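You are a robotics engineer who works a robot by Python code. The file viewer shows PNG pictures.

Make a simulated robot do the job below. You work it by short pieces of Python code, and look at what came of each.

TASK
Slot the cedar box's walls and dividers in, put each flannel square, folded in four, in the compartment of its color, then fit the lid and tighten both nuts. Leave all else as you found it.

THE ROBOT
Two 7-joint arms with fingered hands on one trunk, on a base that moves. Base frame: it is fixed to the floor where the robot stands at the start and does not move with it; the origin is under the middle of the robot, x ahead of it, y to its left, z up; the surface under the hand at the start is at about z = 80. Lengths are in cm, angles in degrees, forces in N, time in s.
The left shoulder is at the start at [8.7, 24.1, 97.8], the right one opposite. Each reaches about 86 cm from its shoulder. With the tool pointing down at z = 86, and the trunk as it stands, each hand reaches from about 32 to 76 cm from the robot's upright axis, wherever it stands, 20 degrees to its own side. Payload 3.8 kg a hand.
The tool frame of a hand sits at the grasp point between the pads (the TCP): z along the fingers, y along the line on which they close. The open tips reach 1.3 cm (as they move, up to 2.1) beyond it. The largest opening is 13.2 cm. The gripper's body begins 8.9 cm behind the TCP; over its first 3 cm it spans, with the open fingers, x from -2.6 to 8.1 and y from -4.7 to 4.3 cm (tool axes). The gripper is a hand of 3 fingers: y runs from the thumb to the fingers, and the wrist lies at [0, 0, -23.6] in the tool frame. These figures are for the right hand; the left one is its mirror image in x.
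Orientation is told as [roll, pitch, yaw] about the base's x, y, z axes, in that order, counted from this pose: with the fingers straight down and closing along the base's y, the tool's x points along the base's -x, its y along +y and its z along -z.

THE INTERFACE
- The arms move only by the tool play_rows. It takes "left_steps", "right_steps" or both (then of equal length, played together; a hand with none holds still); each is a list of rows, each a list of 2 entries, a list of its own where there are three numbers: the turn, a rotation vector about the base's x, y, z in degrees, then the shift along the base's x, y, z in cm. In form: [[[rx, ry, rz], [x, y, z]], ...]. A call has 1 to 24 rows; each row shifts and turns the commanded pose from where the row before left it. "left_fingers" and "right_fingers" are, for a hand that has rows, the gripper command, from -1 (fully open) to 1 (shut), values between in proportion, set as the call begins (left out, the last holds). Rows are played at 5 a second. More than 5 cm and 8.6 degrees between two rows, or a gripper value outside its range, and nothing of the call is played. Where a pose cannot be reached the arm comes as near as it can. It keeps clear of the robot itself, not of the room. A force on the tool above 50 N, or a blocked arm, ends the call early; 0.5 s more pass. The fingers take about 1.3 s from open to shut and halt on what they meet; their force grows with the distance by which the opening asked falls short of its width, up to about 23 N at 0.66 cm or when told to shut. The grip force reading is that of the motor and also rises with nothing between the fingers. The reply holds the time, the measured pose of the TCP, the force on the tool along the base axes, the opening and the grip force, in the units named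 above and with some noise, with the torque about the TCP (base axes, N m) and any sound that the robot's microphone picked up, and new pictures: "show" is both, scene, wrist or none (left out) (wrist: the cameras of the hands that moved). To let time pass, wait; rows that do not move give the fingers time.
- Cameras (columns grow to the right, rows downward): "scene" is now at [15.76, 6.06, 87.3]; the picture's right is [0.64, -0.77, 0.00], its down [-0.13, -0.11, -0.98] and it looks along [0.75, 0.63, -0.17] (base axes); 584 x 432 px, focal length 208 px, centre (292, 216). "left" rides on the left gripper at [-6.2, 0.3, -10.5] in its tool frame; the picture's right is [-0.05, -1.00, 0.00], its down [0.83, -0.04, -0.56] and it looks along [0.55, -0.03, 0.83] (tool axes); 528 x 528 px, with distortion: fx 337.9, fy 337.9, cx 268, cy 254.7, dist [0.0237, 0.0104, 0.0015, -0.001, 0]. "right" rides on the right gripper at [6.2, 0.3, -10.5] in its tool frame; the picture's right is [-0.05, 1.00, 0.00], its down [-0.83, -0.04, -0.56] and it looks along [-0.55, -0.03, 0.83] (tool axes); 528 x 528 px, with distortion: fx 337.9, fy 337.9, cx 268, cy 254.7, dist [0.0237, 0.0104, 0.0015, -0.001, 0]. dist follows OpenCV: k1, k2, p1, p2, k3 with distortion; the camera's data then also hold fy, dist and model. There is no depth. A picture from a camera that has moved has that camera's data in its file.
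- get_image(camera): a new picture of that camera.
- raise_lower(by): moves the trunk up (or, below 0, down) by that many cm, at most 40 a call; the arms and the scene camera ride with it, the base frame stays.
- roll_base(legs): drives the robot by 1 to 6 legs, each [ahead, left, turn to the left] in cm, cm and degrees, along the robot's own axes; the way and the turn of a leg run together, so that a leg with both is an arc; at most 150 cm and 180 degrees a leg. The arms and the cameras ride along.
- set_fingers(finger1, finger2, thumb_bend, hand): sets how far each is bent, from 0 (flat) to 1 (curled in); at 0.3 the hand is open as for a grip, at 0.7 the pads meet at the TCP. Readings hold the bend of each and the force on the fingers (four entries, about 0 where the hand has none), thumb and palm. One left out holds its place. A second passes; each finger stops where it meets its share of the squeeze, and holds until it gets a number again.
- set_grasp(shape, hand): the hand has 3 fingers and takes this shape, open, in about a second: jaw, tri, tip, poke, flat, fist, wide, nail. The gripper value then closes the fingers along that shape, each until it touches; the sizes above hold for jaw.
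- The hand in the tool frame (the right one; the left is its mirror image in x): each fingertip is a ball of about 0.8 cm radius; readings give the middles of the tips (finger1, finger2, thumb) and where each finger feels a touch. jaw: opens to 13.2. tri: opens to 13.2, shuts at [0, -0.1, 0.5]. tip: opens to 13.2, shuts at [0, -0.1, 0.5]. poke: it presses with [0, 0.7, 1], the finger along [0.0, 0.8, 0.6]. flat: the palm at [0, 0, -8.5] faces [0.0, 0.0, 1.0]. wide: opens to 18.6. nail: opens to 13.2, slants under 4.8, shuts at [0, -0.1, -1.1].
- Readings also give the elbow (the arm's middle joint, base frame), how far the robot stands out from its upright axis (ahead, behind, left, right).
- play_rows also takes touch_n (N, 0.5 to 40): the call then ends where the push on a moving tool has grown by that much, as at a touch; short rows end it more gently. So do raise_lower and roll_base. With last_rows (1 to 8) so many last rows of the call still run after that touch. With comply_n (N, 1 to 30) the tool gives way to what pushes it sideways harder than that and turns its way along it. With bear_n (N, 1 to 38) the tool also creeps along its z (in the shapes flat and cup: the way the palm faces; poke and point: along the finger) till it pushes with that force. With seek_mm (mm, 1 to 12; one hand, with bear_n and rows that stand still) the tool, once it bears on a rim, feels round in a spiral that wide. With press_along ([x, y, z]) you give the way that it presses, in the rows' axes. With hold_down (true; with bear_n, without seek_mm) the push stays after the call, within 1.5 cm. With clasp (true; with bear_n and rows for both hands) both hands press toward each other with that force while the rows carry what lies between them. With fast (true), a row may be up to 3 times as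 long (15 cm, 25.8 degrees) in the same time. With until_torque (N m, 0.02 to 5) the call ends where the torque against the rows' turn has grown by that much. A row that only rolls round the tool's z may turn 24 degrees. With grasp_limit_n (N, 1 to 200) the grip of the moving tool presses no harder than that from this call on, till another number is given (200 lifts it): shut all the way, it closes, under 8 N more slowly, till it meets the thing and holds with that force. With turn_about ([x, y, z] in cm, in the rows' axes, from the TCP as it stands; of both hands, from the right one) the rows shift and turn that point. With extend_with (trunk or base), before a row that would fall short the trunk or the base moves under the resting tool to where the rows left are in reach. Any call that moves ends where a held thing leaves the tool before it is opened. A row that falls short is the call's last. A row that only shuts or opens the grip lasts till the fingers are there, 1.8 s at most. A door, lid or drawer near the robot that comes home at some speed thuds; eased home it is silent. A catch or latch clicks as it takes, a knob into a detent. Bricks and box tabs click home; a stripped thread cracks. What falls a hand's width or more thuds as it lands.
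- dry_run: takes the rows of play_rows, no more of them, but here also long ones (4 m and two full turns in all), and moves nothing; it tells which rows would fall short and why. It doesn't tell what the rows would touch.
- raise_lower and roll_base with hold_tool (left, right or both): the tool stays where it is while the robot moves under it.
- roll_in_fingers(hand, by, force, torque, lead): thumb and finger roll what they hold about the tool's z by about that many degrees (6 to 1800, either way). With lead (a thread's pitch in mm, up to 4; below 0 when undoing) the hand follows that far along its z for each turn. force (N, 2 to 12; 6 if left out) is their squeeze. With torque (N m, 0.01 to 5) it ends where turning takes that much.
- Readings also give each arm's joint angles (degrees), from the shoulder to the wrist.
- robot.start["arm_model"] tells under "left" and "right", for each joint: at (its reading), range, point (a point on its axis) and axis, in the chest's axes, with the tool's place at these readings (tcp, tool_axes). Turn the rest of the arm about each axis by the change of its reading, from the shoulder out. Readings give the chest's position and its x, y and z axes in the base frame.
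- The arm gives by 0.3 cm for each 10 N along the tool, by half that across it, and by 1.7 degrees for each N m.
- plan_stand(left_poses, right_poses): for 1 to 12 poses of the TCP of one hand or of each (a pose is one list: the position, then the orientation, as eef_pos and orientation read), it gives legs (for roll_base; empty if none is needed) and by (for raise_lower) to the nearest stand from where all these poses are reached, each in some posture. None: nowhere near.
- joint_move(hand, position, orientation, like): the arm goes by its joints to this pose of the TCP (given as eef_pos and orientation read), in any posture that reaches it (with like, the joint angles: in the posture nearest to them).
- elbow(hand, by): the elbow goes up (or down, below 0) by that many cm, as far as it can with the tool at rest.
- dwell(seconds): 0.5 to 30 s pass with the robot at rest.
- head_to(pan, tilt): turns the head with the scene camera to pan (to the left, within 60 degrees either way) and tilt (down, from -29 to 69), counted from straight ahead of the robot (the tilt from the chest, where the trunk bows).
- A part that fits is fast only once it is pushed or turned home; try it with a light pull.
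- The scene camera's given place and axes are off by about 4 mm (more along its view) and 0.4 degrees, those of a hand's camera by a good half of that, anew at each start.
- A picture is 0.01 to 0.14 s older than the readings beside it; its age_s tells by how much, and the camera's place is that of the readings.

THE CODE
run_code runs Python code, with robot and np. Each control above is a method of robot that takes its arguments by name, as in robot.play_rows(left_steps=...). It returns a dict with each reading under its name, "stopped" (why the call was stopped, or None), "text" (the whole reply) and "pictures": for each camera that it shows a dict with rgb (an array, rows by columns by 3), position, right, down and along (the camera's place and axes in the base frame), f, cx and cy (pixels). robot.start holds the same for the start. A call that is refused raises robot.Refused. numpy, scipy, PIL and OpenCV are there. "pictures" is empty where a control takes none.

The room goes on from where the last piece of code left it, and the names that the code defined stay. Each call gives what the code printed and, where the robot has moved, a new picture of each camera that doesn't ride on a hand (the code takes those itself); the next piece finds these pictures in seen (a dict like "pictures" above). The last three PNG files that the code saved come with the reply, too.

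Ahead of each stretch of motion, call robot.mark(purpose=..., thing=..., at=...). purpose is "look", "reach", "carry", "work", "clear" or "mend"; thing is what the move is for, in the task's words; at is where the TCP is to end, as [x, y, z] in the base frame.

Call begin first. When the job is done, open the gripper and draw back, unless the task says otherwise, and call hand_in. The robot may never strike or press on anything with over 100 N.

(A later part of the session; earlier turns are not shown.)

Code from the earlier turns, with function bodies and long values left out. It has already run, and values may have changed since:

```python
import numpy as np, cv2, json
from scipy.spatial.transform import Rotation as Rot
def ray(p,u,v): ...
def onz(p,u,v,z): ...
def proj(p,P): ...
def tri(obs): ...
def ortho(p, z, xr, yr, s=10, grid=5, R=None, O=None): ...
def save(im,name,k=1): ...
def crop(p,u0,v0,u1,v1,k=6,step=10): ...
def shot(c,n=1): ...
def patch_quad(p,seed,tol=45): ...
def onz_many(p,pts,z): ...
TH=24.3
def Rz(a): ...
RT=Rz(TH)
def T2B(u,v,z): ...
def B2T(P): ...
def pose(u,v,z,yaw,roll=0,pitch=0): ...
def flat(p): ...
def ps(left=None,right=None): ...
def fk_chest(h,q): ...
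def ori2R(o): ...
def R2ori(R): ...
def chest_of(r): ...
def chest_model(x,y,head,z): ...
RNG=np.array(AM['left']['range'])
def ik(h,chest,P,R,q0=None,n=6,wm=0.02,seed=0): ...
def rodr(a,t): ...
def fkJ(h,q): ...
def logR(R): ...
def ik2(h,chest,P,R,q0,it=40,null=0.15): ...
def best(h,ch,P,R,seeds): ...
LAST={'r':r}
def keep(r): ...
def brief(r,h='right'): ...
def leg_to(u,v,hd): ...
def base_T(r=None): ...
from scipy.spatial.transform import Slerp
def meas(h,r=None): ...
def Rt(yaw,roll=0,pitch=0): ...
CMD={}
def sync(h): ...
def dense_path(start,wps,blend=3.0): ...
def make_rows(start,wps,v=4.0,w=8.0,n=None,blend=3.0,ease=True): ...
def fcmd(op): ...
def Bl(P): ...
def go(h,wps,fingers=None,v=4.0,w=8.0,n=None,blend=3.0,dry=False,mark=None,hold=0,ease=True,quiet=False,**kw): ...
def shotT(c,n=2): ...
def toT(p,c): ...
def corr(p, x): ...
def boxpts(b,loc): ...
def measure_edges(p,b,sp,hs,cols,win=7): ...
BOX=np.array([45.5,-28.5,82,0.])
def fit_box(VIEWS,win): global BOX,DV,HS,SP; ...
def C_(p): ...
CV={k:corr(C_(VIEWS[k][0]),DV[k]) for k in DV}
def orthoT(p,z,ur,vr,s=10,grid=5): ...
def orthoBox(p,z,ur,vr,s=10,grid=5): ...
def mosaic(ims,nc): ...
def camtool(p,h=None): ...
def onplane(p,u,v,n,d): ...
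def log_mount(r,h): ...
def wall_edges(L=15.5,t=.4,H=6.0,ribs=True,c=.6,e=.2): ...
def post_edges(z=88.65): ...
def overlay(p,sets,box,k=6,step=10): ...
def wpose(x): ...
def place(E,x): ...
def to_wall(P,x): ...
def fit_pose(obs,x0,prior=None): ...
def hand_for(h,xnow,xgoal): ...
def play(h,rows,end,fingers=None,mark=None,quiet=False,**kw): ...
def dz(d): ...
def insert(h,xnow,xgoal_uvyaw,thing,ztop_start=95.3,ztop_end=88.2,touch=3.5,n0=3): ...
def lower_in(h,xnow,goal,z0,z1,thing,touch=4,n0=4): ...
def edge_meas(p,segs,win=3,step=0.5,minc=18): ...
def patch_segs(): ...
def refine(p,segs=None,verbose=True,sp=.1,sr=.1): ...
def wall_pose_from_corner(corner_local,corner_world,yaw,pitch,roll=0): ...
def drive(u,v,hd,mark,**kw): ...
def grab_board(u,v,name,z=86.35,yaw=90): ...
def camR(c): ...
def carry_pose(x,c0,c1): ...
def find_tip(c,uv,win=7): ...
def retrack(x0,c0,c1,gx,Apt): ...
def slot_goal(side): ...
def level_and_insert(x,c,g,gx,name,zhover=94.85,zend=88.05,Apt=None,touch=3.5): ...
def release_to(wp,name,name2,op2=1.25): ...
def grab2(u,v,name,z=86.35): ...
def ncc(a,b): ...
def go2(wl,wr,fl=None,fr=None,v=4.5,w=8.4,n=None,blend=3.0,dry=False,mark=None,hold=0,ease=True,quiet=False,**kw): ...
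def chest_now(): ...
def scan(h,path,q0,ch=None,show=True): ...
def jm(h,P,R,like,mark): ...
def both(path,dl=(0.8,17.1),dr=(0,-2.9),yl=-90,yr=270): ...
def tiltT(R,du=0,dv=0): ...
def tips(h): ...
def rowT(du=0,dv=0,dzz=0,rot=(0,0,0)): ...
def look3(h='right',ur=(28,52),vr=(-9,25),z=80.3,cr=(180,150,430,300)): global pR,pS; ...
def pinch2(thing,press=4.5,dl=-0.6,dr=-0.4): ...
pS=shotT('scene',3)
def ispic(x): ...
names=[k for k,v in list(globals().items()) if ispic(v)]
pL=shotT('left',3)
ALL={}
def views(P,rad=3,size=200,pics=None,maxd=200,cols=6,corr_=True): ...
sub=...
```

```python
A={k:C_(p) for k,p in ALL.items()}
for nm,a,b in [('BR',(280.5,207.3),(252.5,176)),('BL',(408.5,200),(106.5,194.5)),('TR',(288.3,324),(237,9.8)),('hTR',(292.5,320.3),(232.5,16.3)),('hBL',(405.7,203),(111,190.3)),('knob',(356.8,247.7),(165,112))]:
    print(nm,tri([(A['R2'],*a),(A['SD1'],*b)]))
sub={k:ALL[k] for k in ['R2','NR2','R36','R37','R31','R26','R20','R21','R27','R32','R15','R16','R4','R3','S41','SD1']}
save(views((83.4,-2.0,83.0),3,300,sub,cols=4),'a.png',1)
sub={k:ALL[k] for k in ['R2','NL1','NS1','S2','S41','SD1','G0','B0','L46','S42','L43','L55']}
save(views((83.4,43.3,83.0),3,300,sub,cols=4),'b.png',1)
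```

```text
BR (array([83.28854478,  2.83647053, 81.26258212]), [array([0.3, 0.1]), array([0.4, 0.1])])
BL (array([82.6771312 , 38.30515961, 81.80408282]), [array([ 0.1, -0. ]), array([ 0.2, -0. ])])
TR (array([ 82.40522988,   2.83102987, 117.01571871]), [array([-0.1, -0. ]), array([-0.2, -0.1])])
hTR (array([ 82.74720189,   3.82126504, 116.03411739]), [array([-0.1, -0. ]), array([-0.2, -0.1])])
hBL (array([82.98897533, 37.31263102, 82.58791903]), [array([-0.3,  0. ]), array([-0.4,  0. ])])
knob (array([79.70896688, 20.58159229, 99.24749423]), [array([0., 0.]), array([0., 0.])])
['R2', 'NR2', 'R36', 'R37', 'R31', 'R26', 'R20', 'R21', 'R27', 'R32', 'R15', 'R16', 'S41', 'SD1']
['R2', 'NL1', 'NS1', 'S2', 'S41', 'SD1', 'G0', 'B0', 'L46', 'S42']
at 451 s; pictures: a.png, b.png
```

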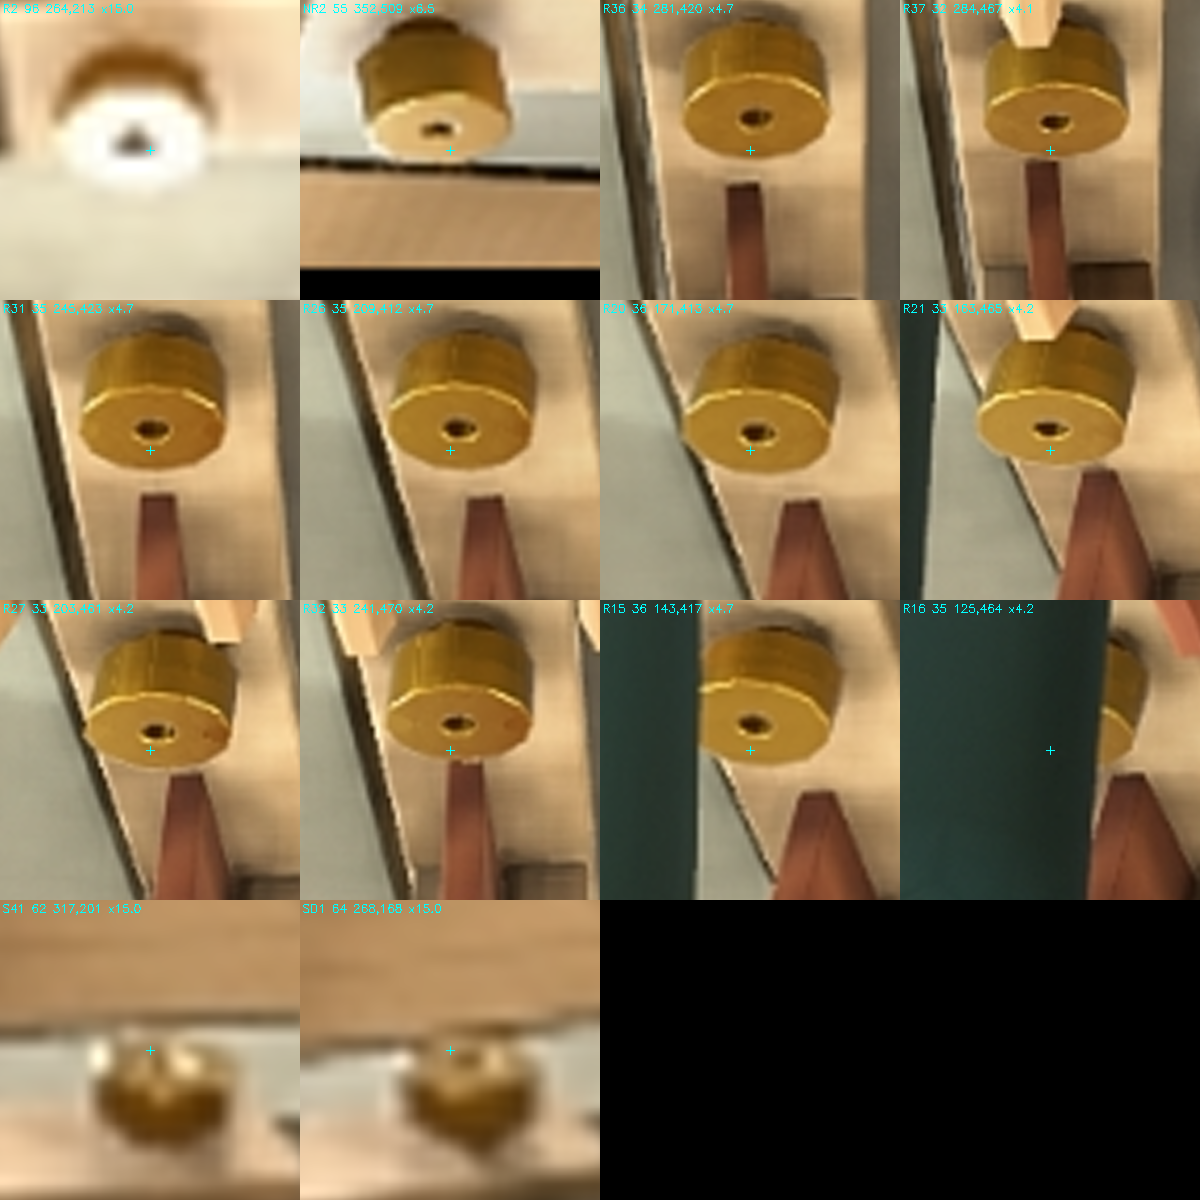

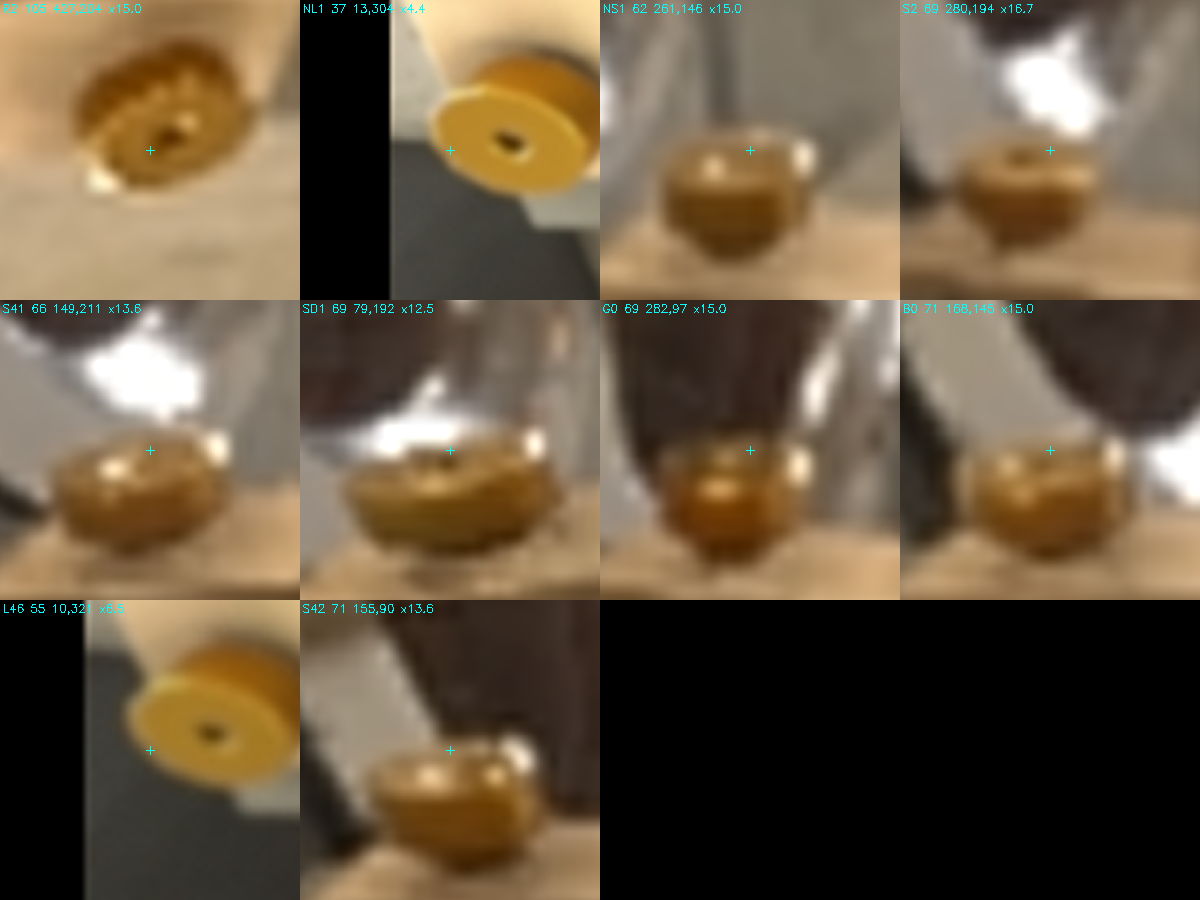

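```python
def t2p(P,k,x,y,rad=3,size=300,pics=None):
    c=C_((pics or ALL)[k]); uv=proj(c,np.array(P,float)); Z=(np.array(P)-c['position'])@c['along']; h=max(6,int(rad*c['f']/Z)); s=size/(2*h)
    return (c,uv[0]+(x%size-size/2)/s,uv[1]+(y%size-size/2)/s)
P=(83.4,-2.0,83.0)
NUTR,res=tri([t2p(P,k,x,y) for k,x,y in [('R2',134,141),('NR2',439,129),('R36',756,117),('R37',1055,121),('R31',152,428),('R26',459,428),('R20',757,432),('R21',1049,428),('R27',157,731),('R32',458,723),('R15',754,724),('SD1',468,1059)]]); print(NUTR,res)
P=(83.4,43.3,83.0)
NUTL,res=tri([t2p(P,k,x,y) for k,x,y in [('R2',168,138),('NL1',512,143),('NS1',735,157),('S2',1023,157),('SD1',443,462),('L46',212,734)]]); print(NUTL,res)
sub={k:p for k,p in ALL.items()}
save(views((28.65,-11.6,90.0),2.5,200,sub,maxd=45,cols=7),'a.png',1)
save(views((62.0,-45.1,90.0),2.5,200,sub,maxd=60,cols=7),'b.png',1)
```

```text
[83.29242737 -2.30519505 82.72643064] [array([-0.1, -0.3]), array([-1. ,  0.1]), array([-0.3,  2.1]), array([-0.2,  1.4]), array([ 0.6, -0.2]), array([-0.8, -0.2]), array([-0.3, -1. ]), array([ 1.7, -0.4]), array([-0.4, -1.1]), array([-0.7,  0.8]), array([0.4, 0.7]), array([-0.1,  0.3])]
[82.27327078 43.07841545 83.20046527] [array([-0.4, -1.5]), array([-2.4,  1.6]), array([0.2, 0.3]), array([0.6, 0.1]), array([-0.9,  0.1]), array([-1.6,  2.6])]
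['S3', 'R3', 'S5', 'S6', 'S8', 'S9', 'S10', 'S11', 'S12', 'S13', 'S14', 'S15', 'R17', 'S17', 'R19', 'S19', 'S22', 'S24', 'S25', 'R33', 'R47', 'RD1', 'SD1']
['R3', 'S15', 'S17', 'S19', 'R22', 'S22', 'R24', 'S24', 'R25', 'S25', 'R38', 'R41', 'R43', 'R46']
at 451 s; pictures: a.png, b.png
```

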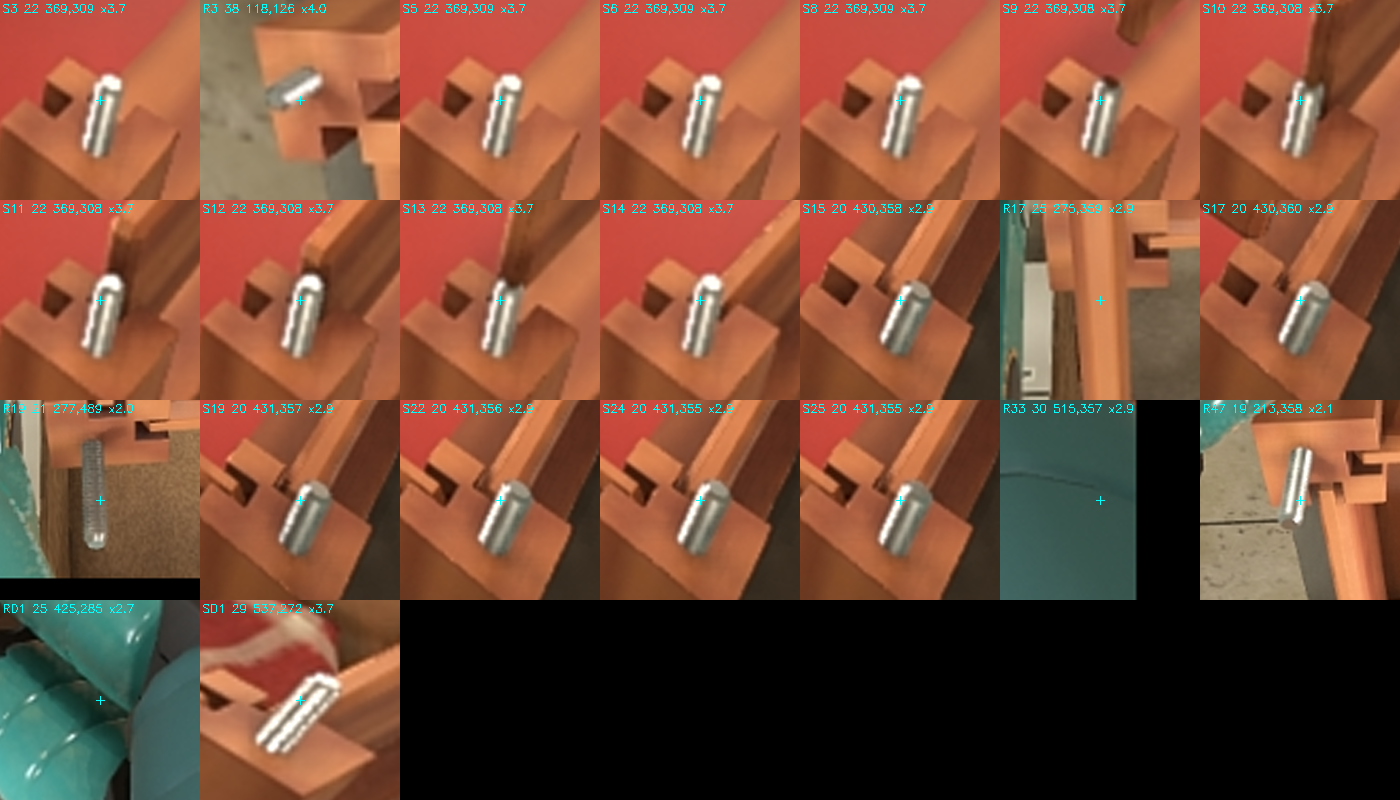

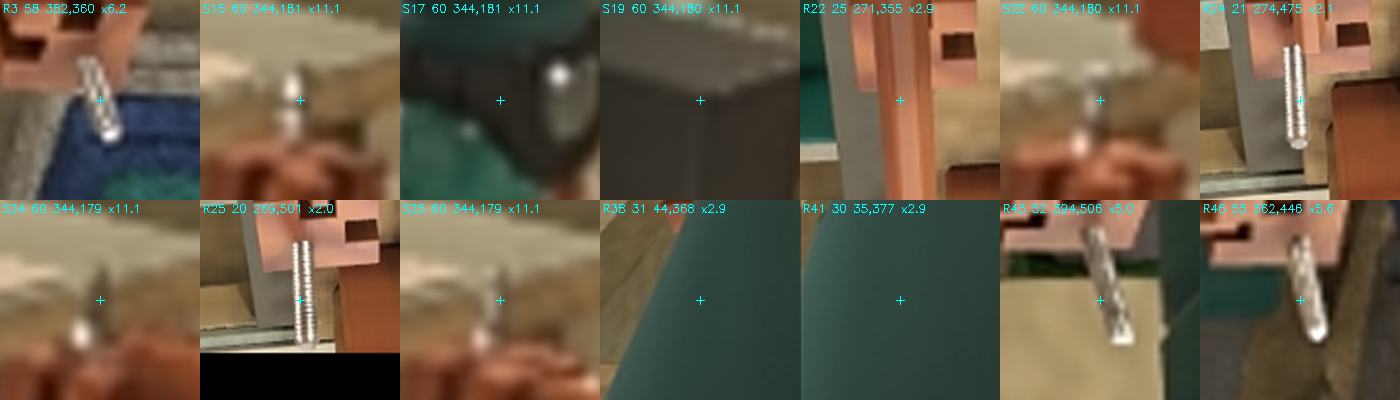

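```python
P=(28.65,-11.6,90.0)
f=lambda k,x,y:t2p(P,k,x,y,2.5,200)
print('NL top R',tri([f('R3',273,97),f('R19',95,540),f('R47',1289,521)]))
print('NL top all',tri([f('R3',273,97),f('R19',95,540),f('R47',1289,521),f('S3',111,82),f('S15',918,289),f('SD1',328,682)]))
print('NL top S',tri([f('S3',111,82),f('S15',918,289),f('SD1',328,682)]))
print('NL foot R',tri([f('R3',313,76),f('R19',92,445),f('R47',1303,455)]))
for k,x,y in [('R3',313,76),('R19',92,445),('R47',1303,455),('S3',96,146),('S15',893,342),('SD1',268,742)]: print(k,onz(*f(k,x,y),88.65))
P=(62.0,-45.1,90.0)
print('FR top',tri([f('R3',112,133),f('R24',1298,143),f('R25',307,343),f('R43',1122,338),f('R46',1318,333)]))
print('FR foot',tri([f('R3',87,63),f('R24',1292,50),f('R25',302,245),f('R43',1095,234),f('R46',1301,242)]))
for k,x,y in [('R3',87,63),('R24',1292,50),('R25',302,245),('R43',1095,234),('R46',1301,242)]: print(k,onz(*f(k,x,y),88.65))
print(BOX)
```

```text
NL top R (array([ 28.43920774, -11.4088849 ,  90.74954764]), [array([1.1, 0.4]), array([-0.5,  0.7]), array([-1.6, -0.1])])
NL top all (array([ 28.45652667, -11.43111236,  90.80847981]), [array([1.1, 0.8]), array([0. , 1.9]), array([-1.4,  1.2]), array([-0.4,  0.6]), array([-0.8,  0.4]), array([0.1, 0.4])])
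NL top S (array([ 28.46130332, -11.50619072,  90.80647075]), [array([-0.1,  0.1]), array([-0.4, -0.3]), array([0.5, 0.1])])
NL foot R (array([ 28.56314301, -11.40418592,  88.69309305]), [array([0.2, 0.8]), array([-1.,  0.]), array([-0.3, -0.3])])
R3 [ 28.53712197 -11.34356264  88.65      ]
R19 [ 28.47570554 -11.45701789  88.65      ]
R47 [ 28.56186453 -11.47519708  88.65      ]
S3 [ 28.46775993 -11.50130343  88.65      ]
S15 [ 28.43474346 -11.51558862  88.65      ]
SD1 [ 28.56086543 -11.48075067  88.65      ]
FR top (array([ 62.19790535, -45.12015374,  90.79559173]), [array([ 0.8, -0.9]), array([ 1.7, -1. ]), array([-2.9,  0.5]), array([-0.4,  0.8]), array([-0.3,  0.3])])
FR foot (array([ 62.24135793, -45.15084389,  88.65356346]), [array([ 1.1, -0.8]), array([1.7, 0.6]), array([-3.1,  0.6]), array([-0.7, -0.1]), array([-0.8,  0.5])])
R3 [ 62.11236923 -45.36023323  88.65      ]
R24 [ 62.18109557 -45.24101045  88.65      ]
R25 [ 62.21957159 -44.98888258  88.65      ]
R43 [ 62.32945126 -45.18920758  88.65      ]
R46 [ 62.34080318 -45.0386793   88.65      ]
[ 45.34264444 -28.3518856   82.5435097   -0.10615458]
at 451 s; pictures: none, as the robot has not moved
```

```python
SNL=np.array([28.5,-11.45,90.85]); SFR=np.array([62.2,-45.15,90.85])
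c=C_(CV['RD1']); Pm,Rm=meas('right')
im=CV['RD1']['rgb'].copy()
for a in range(-60,61,10):
    for rr,col in ((23.8,(255,255,0)),(25.2,(255,0,255))):
        X=Pm+Rm@np.array([-rr*np.cos(np.radians(a)),rr*np.sin(np.radians(a)),3.0]); uv=proj(c,X)
        cv2.circle(im,(int(uv[0]),int(uv[1])),3,col,-1)
    cv2.putText(im,str(a),(int(uv[0]),int(uv[1])-12),0,0.4,(255,255,255),1)
save(im,'a.png',1.5)
```

```text
at 451 s; pictures: a.png
```

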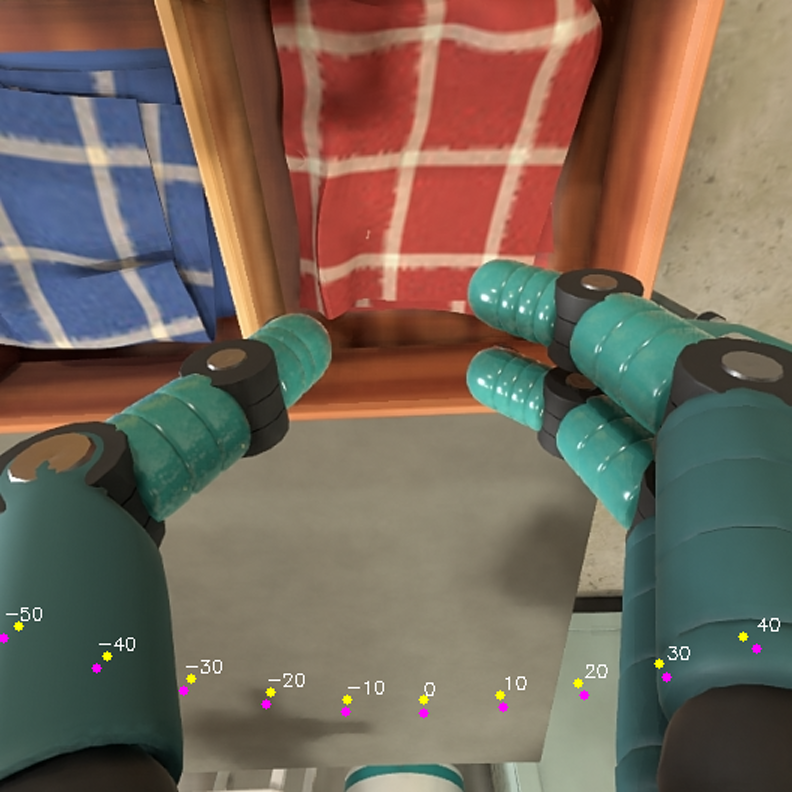

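```python
def Ry(a): return Rot.from_euler('y',a,degrees=True).as_matrix()
def lidR(psi,pitch): return Ry(-pitch)@Rt(psi)   # pitch 90: lid upright, hand pointing +u
print(np.round(lidR(305,90),2)); print(RNG)
def chT(u,v,hd,z=117.3):
    B=T2B(u,v,0); return chest_model(B[0],B[1],hd+TH,z)
qnow=LAST['r']['right_joint angles']
KN=np.array([80.4,20.6,99.2])
from itertools import product
def interp(a,b,n):
    S=Slerp([0,1],Rot.from_matrix([a[1],b[1]])); return [(np.array(a[0])*(1-t)+np.array(b[0])*t,S(t).as_matrix()) for t in np.linspace(0,1,n+1)[1:]]
psi=305
for mid in ([(np.array([48,-10,102.]),lidR(160,25)),(np.array([58,5,102.]),lidR(235,55))],[(np.array([48,-10,102.]),lidR(40,25)),(np.array([58,5,102.]),lidR(-10,55))]):
    W=[CMD['right']]+mid+[(KN-[10,0,0],lidR(psi,90)),(KN,lidR(psi,90)),(KN+[0,0,7],lidR(psi,90)),(np.array([62,0,104.]),lidR(psi,45)),(np.array([50,-20,100.]),lidR(psi,0)),(np.array([45.35,-28.3,92.]),lidR(psi,0))]
    q=qnow
    for a,b in zip(W[:-1],W[1:]):
        pa=interp(a,b,6); qs=scan('right',pa[:-1],q,show=False); q=scan('right',pa[-1:],qs[-1])[-1]
    print()
```

```text
[[-0.    0.    1.  ]
 [ 0.82  0.57  0.  ]
 [-0.57  0.82 -0.  ]]
[[ -66.  170.]
 [ -23.  147.]
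 [-147.  147.]
 [   2.  144.]
 [-164.  164.]
 [-115.  115.]
 [-172.  172.]]
   right [ 48. -10. 102.] err 0.0 margin 5 [ 60.  99. -38. 139. -99.  78.   0.] elbow [ 24. -36. 124.]
   right [ 58.   5. 102.] err 0.0 margin 9 [  94.   67.  -84.  135. -146.   87.  -41.] elbow [ 39. -24. 122.]
   right [70.4 20.6 99.2] err 0.0 margin 5 [ 115.   16. -134.   89. -159.   86.  -67.] elbow [ 42.   4. 124.]
   right [80.4 20.6 99.2] err 0.0 margin 0 [ 107.   15. -131.   62. -164.   67.  -74.] elbow [ 43.   3. 119.]
   right [ 80.4  20.6 106.2] err 0.0 margin 2 [ 114.   22. -126.   70. -162.   68.  -80.] elbow [ 43.   1. 124.]
   right [ 62.   0. 104.] err 0.0 margin 19 [ 107.   77.  -94.  125. -127.   68. -124.] elbow [ 35. -27. 128.]
   right [ 50. -20. 100.] err 2.54 margin 0 [  35.   78.   -2.  107.  -94.  112. -172.] elbow [ 26. -36. 112.]
   right [ 45.4 -28.3  92. ] err 5.36 margin 0 [  70.  110.  -78.  116.  -84.   67. -172.] elbow [ 19. -37. 127.]

   right [ 48. -10. 102.] err 0.0 margin 5 [  56.   98.  -34.  139. -100.   79.  120.] elbow [ 24. -36. 124.]
   right [ 58.   5. 102.] err 0.0 margin 1 [  53.   45.  -35.  134. -163.  106.  166.] elbow [ 36. -22. 102.]
   right [70.4 20.6 99.2] err 29.88 margin 0 [ 128.  -23.  147.  100. -123.   46.   -4.] elbow [ 31.  19. 123.]
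   right [80.4 20.6 99.2] err 4.08 margin 0 [ 112.  -23.  147.   61. -111.   35.  -32.] elbow [ 33.  18. 116.]
   right [ 80.4  20.6 106.2] err 5.9 margin 0 [ 123.  -23.  147.   69. -117.   29.  -25.] elbow [ 32.  19. 121.]
   right [ 62.   0. 104.] err 32.28 margin 0 [ 149.  -23.  147.  139. -164.   48.   38.] elbow [ 25.  21. 131.]
   right [ 50. -20. 100.] err 0.0 margin 23 [ 117.    0.  111.  109.  -99.  -87. -111.] elbow [ 40.   8. 125.]
   right [ 45.4 -28.3  92. ] err 0.0 margin 28 [ 102.    9.  111.  111.  -87.  -87. -127.] elbow [ 43.   1. 118.]
at 451 s; pictures: none, as the robot has not moved
```

```python
psi=305
wps=[(np.array([47,-11,102.]),lidR(160,22)),(np.array([58,6,102.]),lidR(235,55)),(KN-[10,0,0],lidR(psi,90)),(KN,lidR(psi,90))]
rows=make_rows(CMD['right'],wps,v=6,w=14); print(len(rows))
d=robot.dry_run(right_steps=rows[:24]); print(d['text'])
def bestq(h,ch,P,R,seeds):
    out=[]
    for s in seeds:
        q,e,m,pts=ik2(h,ch,T2B(*P),RT@R,s,it=120,null=0.3)
        out.append((round(e,2),round(m),np.round(q).tolist(),np.round(B2T(pts[3])).tolist()))
    return out
seeds=[[107,15,-131,62,-164,67,-74],[60,10,-40,70,-160,-30,-100],[70,10,-60,70,20,-50,100],[50,0,-30,70,0,0,0]]
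for st in [(4.5,15.9,8),(4.5,15.9,25),(4.5,15.9,40),(2,24,25),(0,30,15)]:
    print(st)
    for o in bestq('right',chT(*st),KN,lidR(psi,90),seeds): print('   ',o)
```

```text
20
every row is in reach
right fingertips at the last pose, as now bent (base frame): [[64.2, 54.2, 100.5], [65.1, 52.4, 101.9], [65.7, 50.7, 97.2]]
(4.5, 15.9, 8)
    (np.float64(0.0), 0, [106.0, 15.0, -131.0, 62.0, -164.0, 67.0, -75.0], [43.0, 3.0, 119.0])
    (np.float64(0.0), 31, [60.0, 8.0, -33.0, 62.0, 130.0, 50.0, -135.0], [36.0, -1.0, 98.0])
    (np.float64(0.0), 36, [64.0, 13.0, -45.0, 62.0, -42.0, -56.0, 52.0], [38.0, -3.0, 100.0])
    (np.float64(0.0), 36, [64.0, 13.0, -45.0, 62.0, -42.0, -56.0, 51.0], [38.0, -3.0, 100.0])
(4.5, 15.9, 25)
    (np.float64(0.0), 0, [113.0, 30.0, -147.0, 85.0, -157.0, 78.0, -60.0], [48.0, 8.0, 125.0])
    (np.float64(0.0), 45, [44.0, 22.0, -21.0, 85.0, -47.0, -58.0, 35.0], [39.0, -3.0, 93.0])
    (np.float64(0.0), 45, [44.0, 22.0, -22.0, 85.0, -46.0, -58.0, 36.0], [39.0, -3.0, 93.0])
    (np.float64(0.0), 45, [44.0, 22.0, -21.0, 85.0, -47.0, -58.0, 36.0], [39.0, -3.0, 93.0])
(4.5, 15.9, 40)
    (np.float64(0.0), 0, [110.0, 52.0, -147.0, 101.0, -163.0, 89.0, -59.0], [54.0, 8.0, 126.0])
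    (np.float64(11.87), 0, [-66.0, 147.0, 41.0, 99.0, -164.0, 84.0, -67.0], [51.0, -3.0, 128.0])
    (np.float64(0.0), 44, [28.0, 24.0, -2.0, 100.0, -47.0, -58.0, 26.0], [39.0, -2.0, 90.0])
    (np.float64(0.0), 44, [28.0, 23.0, -1.0, 100.0, -48.0, -57.0, 26.0], [39.0, -1.0, 89.0])
(2, 24, 25)
    (np.float64(1.46), 0, [111.0, 41.0, -147.0, 88.0, -164.0, 77.0, -58.0], [47.0, 10.0, 125.0])
    (np.float64(21.38), 0, [-66.0, 147.0, 45.0, 92.0, -164.0, 73.0, -69.0], [42.0, -6.0, 128.0])
    (np.float64(0.0), 53, [38.0, 30.0, -15.0, 88.0, -41.0, -52.0, 34.0], [36.0, -1.0, 93.0])
    (np.float64(0.0), 51, [38.0, 28.0, -13.0, 88.0, -41.0, -50.0, 32.0], [36.0, 0.0, 93.0])
(0, 30, 15)
    (np.float64(2.89), 0, [110.0, 33.0, -147.0, 76.0, -164.0, 66.0, -56.0], [42.0, 12.0, 124.0])
    (np.float64(0.0), 50, [46.0, 27.0, -19.0, 77.0, -39.0, -41.0, 36.0], [33.0, 3.0, 95.0])
    (np.float64(0.0), 54, [48.0, 31.0, -25.0, 77.0, -38.0, -44.0, 41.0], [34.0, 2.0, 97.0])
    (np.float64(0.0), 52, [47.0, 29.0, -22.0, 77.0, -39.0, -42.0, 38.0], [33.0, 3.0, 96.0])
at 451 s; pictures: scene
```

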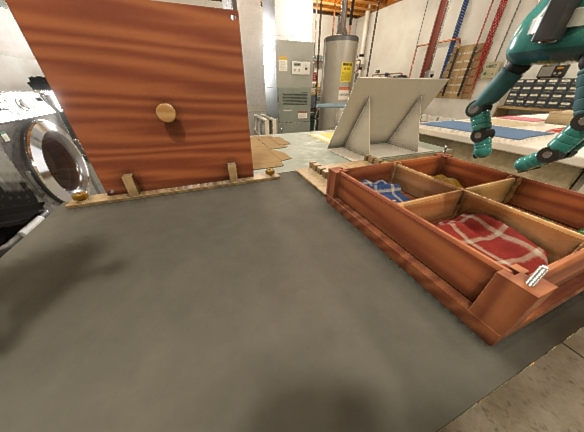

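```python
psi=315
ch=chest_now()
def fkT(h,q,ch):
    p,Rr,J,pts=fkJ(h,np.array(q,float)); cp,cR=ch
    return RT.T@(cR@p+cp), RT.T@cR@Rr, (pts@cR.T+cp)@RT
PRE=KN-[9,0,0]
for seed in ([75,30,-70,85,-20,-70,50],[85,25,-85,85,-10,-70,50]):
    q,e,m,pts=ik2('right',ch,T2B(*PRE),RT@lidR(psi,90),seed,it=60,null=0.0); print(np.round(q),e,m,np.round(B2T(pts[3])))
qpre=q
for t in np.linspace(0,1,9):
    P,R,pts=fkT('right',np.array(qnow)*(1-t)+qpre*t,ch); print(round(t,2),np.round(P,1),np.round(R[:,2],2),'elbow',np.round(pts[3]),'wrist',np.round(pts[5]))
W=[(PRE,lidR(psi,90)),(KN,lidR(psi,90)),(KN+[0,0,7],lidR(psi,90)),(np.array([66,4,104.]),lidR(psi,45)),(np.array([52,-20,99.]),lidR(psi,0)),(np.array([45.35,-28.3,92.]),lidR(psi,0))]
q=qpre
for a,b in zip(W[:-1],W[1:]):
    pa=interp(a,b,6); qs=scan('right',pa[:-1],q,show=False); q=scan('right',pa[-1:],qs[-1])[-1]
print(np.round(fkT('right',qnow,ch)[2],1))
```

```text
[ 71.  27. -72.  87. -26. -82.  52.] 2.2557568844286067e-14 33.34892858407302 [ 41.  -8. 104.]
[ 79.  29. -83.  87. -19. -85.  60.] 1.5627536272625685e-14 29.966639496428627 [ 42.  -8. 108.]
0.0 [ 38.6 -19.9  96.9] [ 0. -0. -1.] elbow [ 16. -36. 130.] wrist [ 38. -20. 121.]
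0.12 [45.5 -8.9 96.1] [ 0.14  0.4  -0.91] elbow [ 20. -37. 126.] wrist [ 42. -18. 118.]
0.25 [52.   0.6 98.4] [ 0.27  0.69 -0.67] elbow [ 25. -36. 122.] wrist [ 46. -16. 114.]
0.38 [ 58.4   7.8 101.7] [ 0.41  0.82 -0.39] elbow [ 30. -34. 119.] wrist [ 49. -12. 111.]
0.5 [ 64.4  12.6 104.3] [ 0.57  0.8  -0.15] elbow [ 34. -30. 115.] wrist [ 51.  -6. 108.]
0.62 [ 69.3  15.7 105.2] [0.74 0.68 0.  ] elbow [ 38. -25. 113.] wrist [ 52.  -0. 105.]
0.75 [ 72.5  17.8 104.1] [0.88 0.48 0.06] elbow [ 40. -20. 110.] wrist [ 52.   6. 103.]
0.88 [ 73.3  19.3 101.8] [0.97 0.24 0.04] elbow [ 42. -14. 109.] wrist [ 50.  14. 101.]
1.0 [71.4 20.6 99.2] [1. 0. 0.] elbow [ 42.  -8. 108.] wrist [48. 21. 99.]
   right [80.4 20.6 99.2] err 0.0 margin 40 [ 69.  17. -55.  63. -35. -60.  47.] elbow [ 40.  -4. 102.]
   right [ 80.4  20.6 106.2] err 0.0 margin 41 [ 70.  18. -45.  70. -31. -61.  33.] elbow [ 40.  -4. 103.]
   right [ 66.   4. 104.] err 0.0 margin 16 [ 64.  48. -32. 112.  35. -99.  15.] elbow [ 39. -21. 108.]
   right [ 52. -20.  99.] err 0.0 margin 27 [ 67.  94. -53. 104.  99. -88.  -9.] elbow [ 26. -35. 123.]
   right [ 45.4 -28.3  92. ] err 0.0 margin 33 [ 46. 110. -53. 111. 103. -67. -21.] elbow [ 19. -37. 127.]
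[[  8.6  -0.8 116.8]
 [ 11.4  -7.1 117.4]
 [ 11.8 -15.9 121.4]
 [ 15.6 -36.4 130.4]
 [ 24.3 -32.5 127.7]
 [ 38.5 -19.9 120.6]
 [ 38.5 -19.9 115.1]]
at 451 s; pictures: none, as the robot has not moved
```

```python
psi=305
PRE=KN-[10,0,0]
q,e,m,pts=ik2('right',ch,T2B(*PRE),RT@lidR(psi,90),[78,30,-80,88,-20,-84,65],it=60,null=0.0); print(np.round(q),e,m)
r=jm('right',PRE,lidR(psi,90),q,('reach','lid'))
pR=shotT('right',3); pS=shotT('scene',3)
ALL['LR1']=pR; ALL['LS1']=pS
save(pR['rgb'],'a.png',1.8)
```

```text
[ 76.  28. -80.  89. -21. -86.  67.] 3.3201362643680706e-14 28.990879740306454
t=455.4 right T-pos [70.33 20.56 99.17] T-ori [ 90.  -35.2 -89.8] F [ 0.4 -1.   0.6] Tq [-0.03 -0.01  0.02] open 3.34 grip 0.1 q [72.8, 27.4, -75.9, 88.6, -23.9, -84.3, 64.0] stopped None
at 455 s; pictures: scene, a.png
```

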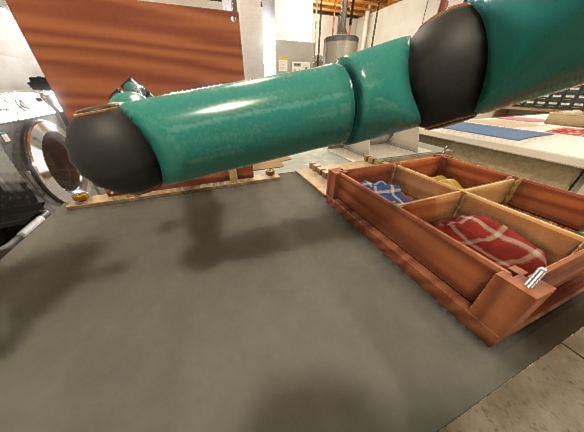

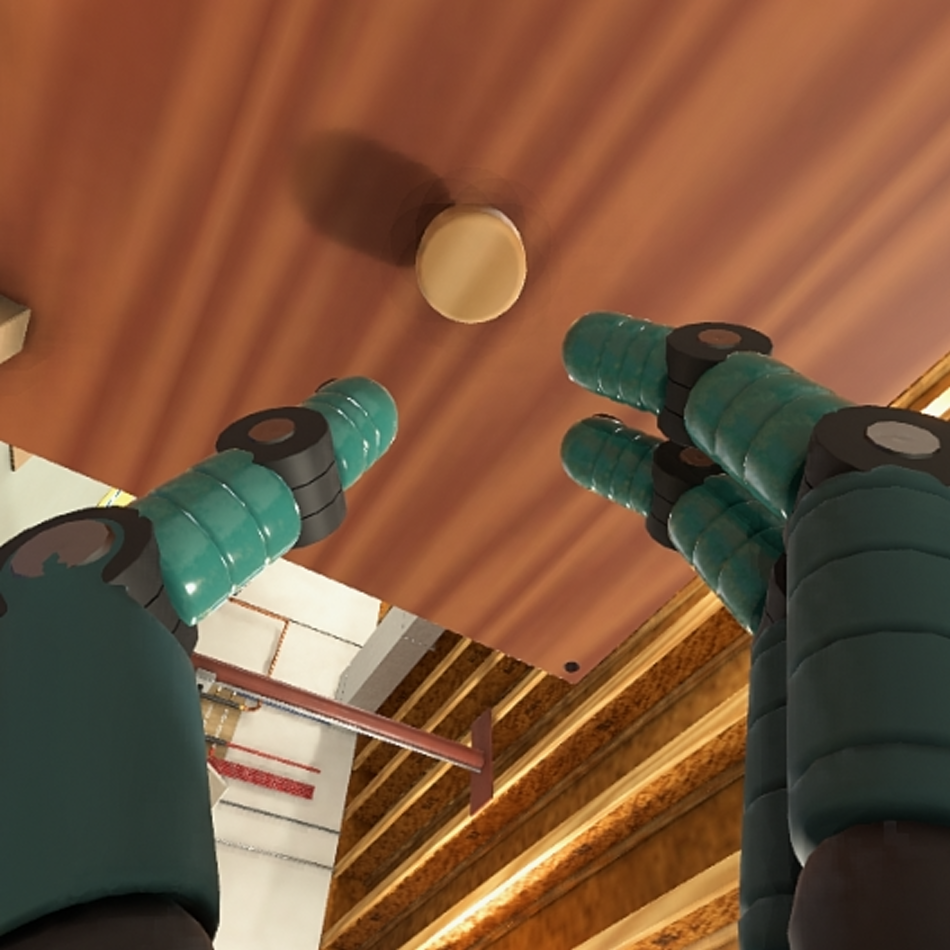

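```python
save(crop(pR,220,100,310,190,10),'a.png',1); save(crop(pR,290,350,350,395,14),'b.png',1)
c1=C_(pR)
print(tri([(c1,261.5,147),(A['SD1'],165,112),(A['R2'],356.8,247.7)]))
print(tri([(c1,317.3,369.8),(A['SD1'],232.5,16.3),(A['R2'],292.5,320.3)]))
print(tri([(c1,318.5,379.5),(A['SD1'],237,9.8),(A['R2'],288.3,324)]))
```

```text
(array([80.15511883, 20.65911891, 98.99899816]), [array([2.6, 1.4]), array([0.2, 1.1]), array([-0.1,  0.2])])
(array([ 82.58275485,   3.77787258, 116.01482474]), [array([ 1.1, -0.7]), array([ 0.2, -0.1]), array([-0.3, -0.4])])
(array([ 82.3880117 ,   2.76956938, 116.95504455]), [array([ 1.6, -0.5]), array([0.2, 0.3]), array([-0.4, -0.3])])
at 455 s; pictures: a.png, b.png
```

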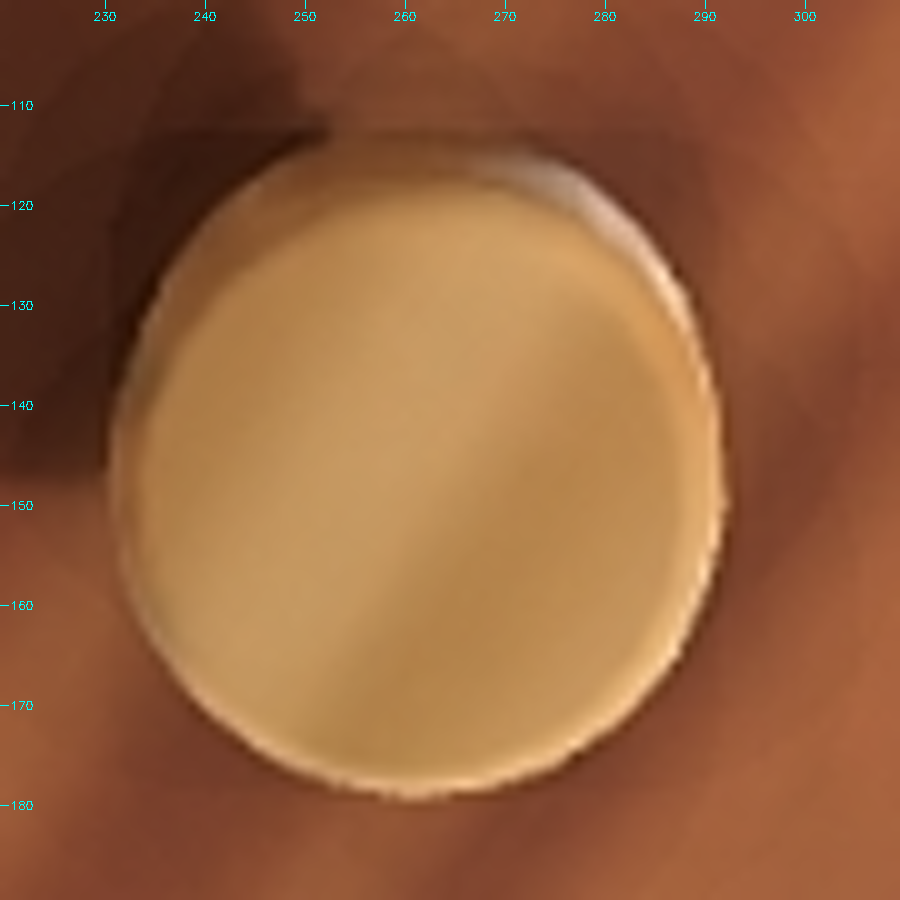

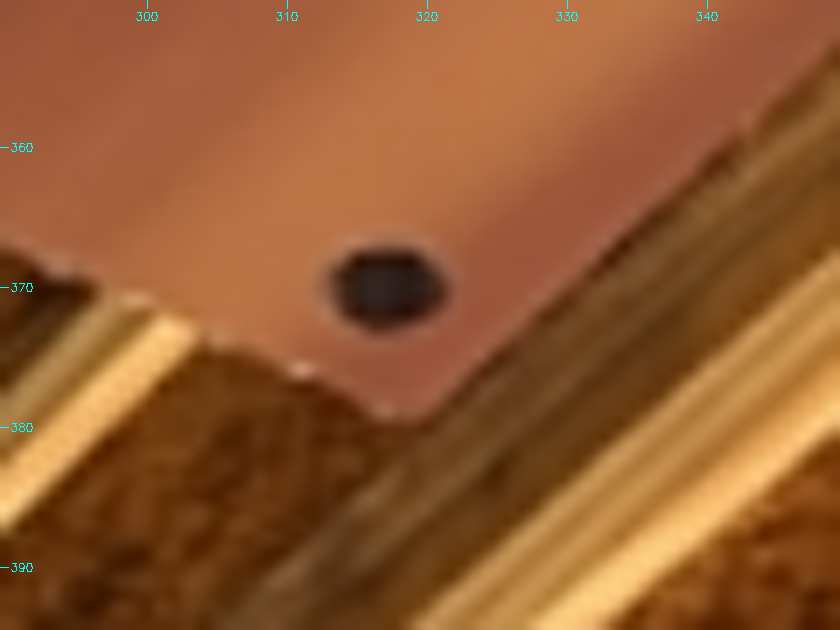

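```python
from scipy.ndimage import map_coordinates
from scipy.optimize import least_squares
def samp(im,uv): return np.stack([map_coordinates(im[...,k].astype(float),[uv[...,1],uv[...,0]],order=1,mode='nearest') for k in range(3)],-1)
def edge_pts(c,Ps,search=5,thr=12):
    uv=proj(c,Ps); t=np.gradient(uv,axis=0); t/=np.linalg.norm(t,axis=1)[:,None]; nn=np.c_[-t[:,1],t[:,0]]
    s=np.arange(-search,search+.01,.25); out=[]
    H,W=c['rgb'].shape[:2]
    for i in range(len(uv)):
        if not(3<uv[i,0]<W-3 and 3<uv[i,1]<H-3): continue
        pr=np.mean([samp(c['rgb'],uv[i]+s[:,None]*nn[i]+k*t[i]) for k in (-1,0,1)],axis=0)
        g=np.linalg.norm(pr[4:]-pr[:-4],axis=1); j=np.argmax(g)
        if g[j]<thr or j<3 or j>len(g)-4: continue
        w=np.clip(g[j-3:j+4]-0.5*g[j],0,None); sj=(s[2:-2][j-3:j+4]*w).sum()/w.sum()
        out.append((i,uv[i]+sj*nn[i],nn[i]))
    return out
def lidpose(x,R0): return np.array(x[:3]),Rot.from_rotvec(np.radians(x[3:6])).as_matrix()@R0
R0L=Ry(-90)
xl=np.array([82.8,20.55,99.2,0,-1,0.]); aL=17.85; hL=16.85
def L2W(X,x,R0=R0L): P,R=lidpose(x,R0); return np.asarray(X,float)@R.T+P
def seg(a,b,n): return np.array(a,float)+np.linspace(0,1,n)[:,None]*(np.array(b,float)-np.array(a,float))
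def circ(r,z,a0=0,a1=360,n=48): t=np.radians(np.linspace(a0,a1,n)); return np.c_[r*np.cos(t),r*np.sin(t),np.full(n,z)]
def drawlid(c,x,R0,k=1.8,a=None,kn=(1.83,1.9,2.9)):
    a=a or aL
    im=cv2.resize(c['rgb'],None,fx=k,fy=k,interpolation=cv2.INTER_CUBIC)
    cs=[(a,a,0),(a,-a,0),(-a,-a,0),(-a,a,0),(a,a,0)]
    cur=[seg(p,q,40) for p,q in zip(cs[:-1],cs[1:])]+[circ(.45,0)+[hL,-hL,0],circ(.45,0)+[-hL,hL,0],circ(kn[0],kn[1]),circ(kn[0],kn[2])]
    for X in cur:
        for u in proj(c,L2W(X,x,R0)):
            if abs(u).max()<2000: cv2.circle(im,(int((u[0]+.5)*k),int((u[1]+.5)*k)),1,(0,255,255),-1)
    return im
save(drawlid(c1,xl,R0L),'a.png',1)
im=drawlid(A['R36'],xl,R0L,5); save(im[400*5:528*5,230*5:350*5],'b.png',1)
im=drawlid(A['R26'],xl,R0L,5); save(im[400*5:528*5,170*5:290*5],'c.png',1)
```

```text
at 455 s; pictures: a.png, b.png, c.png
```

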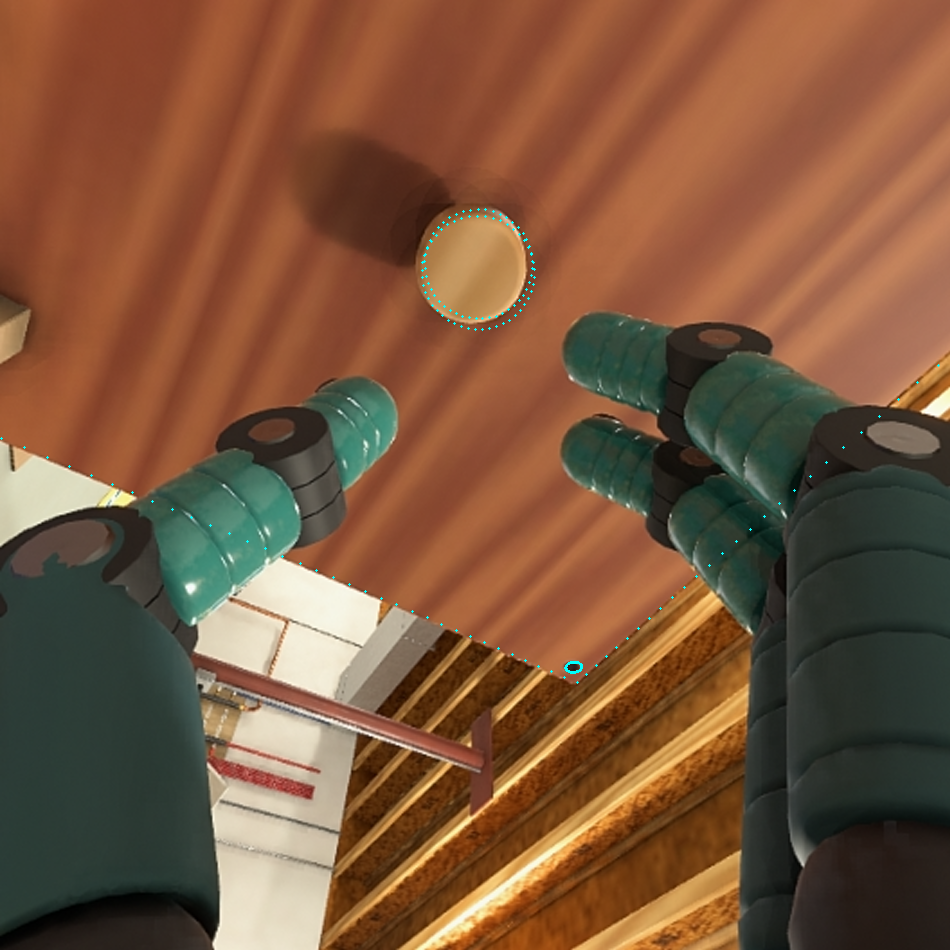

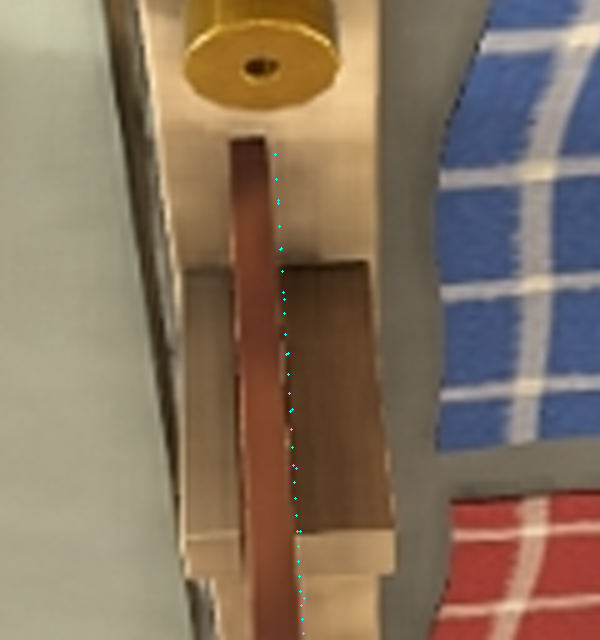

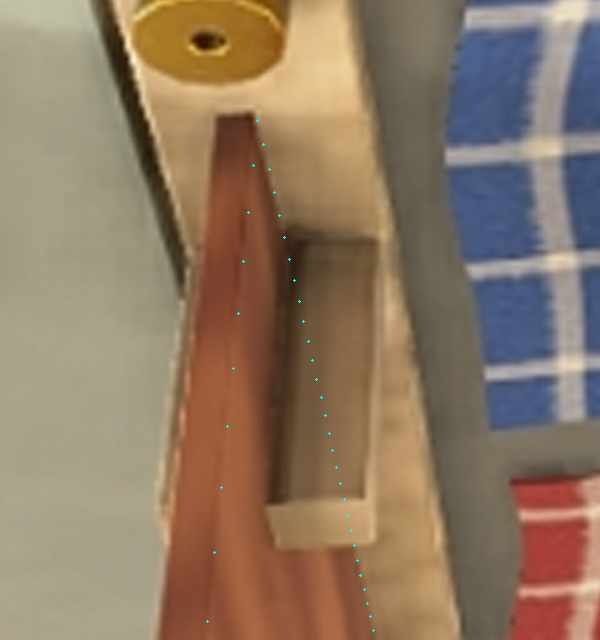

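```python
r=go('right',[(np.array([76.3,20.6,99.0]),lidR(psi,91))],fingers=fcmd(5.6),v=2.0,mark=('reach','lid'))
pR=shotT('right',3); ALL['LR2']=pR; c2=C_(pR)
xl=np.array([82.85,20.6,99.05,0,-1,0.])
save(drawlid(c2,xl,R0L),'a.png',1); print(tips('right'), LAST['r']['right_fingertips'])
```

```text
t=456.5 right T-pos [76.43 20.61 98.84] T-ori [ 91.1 -35.  -90.7] F [-0.1  0.   0. ] Tq [0.04 0.05 0.02] open 5.6 grip 0.0 q [75.4, 24.5, -75.6, 73.3, -23.9, -73.4, 68.4] stopped None
   >> right joints allow a turn about the tool's z of: [150.0, -290.0]
[[ 76.9   23.68 101.09]
 [ 76.87  21.66 102.54]
 [ 76.89  18.55  95.78]] [[1.23, 3.6, 0.5], [-1.26, 3.63, 0.49], [0.07, -3.69, 0.41]]
at 456 s; pictures: scene, a.png
```

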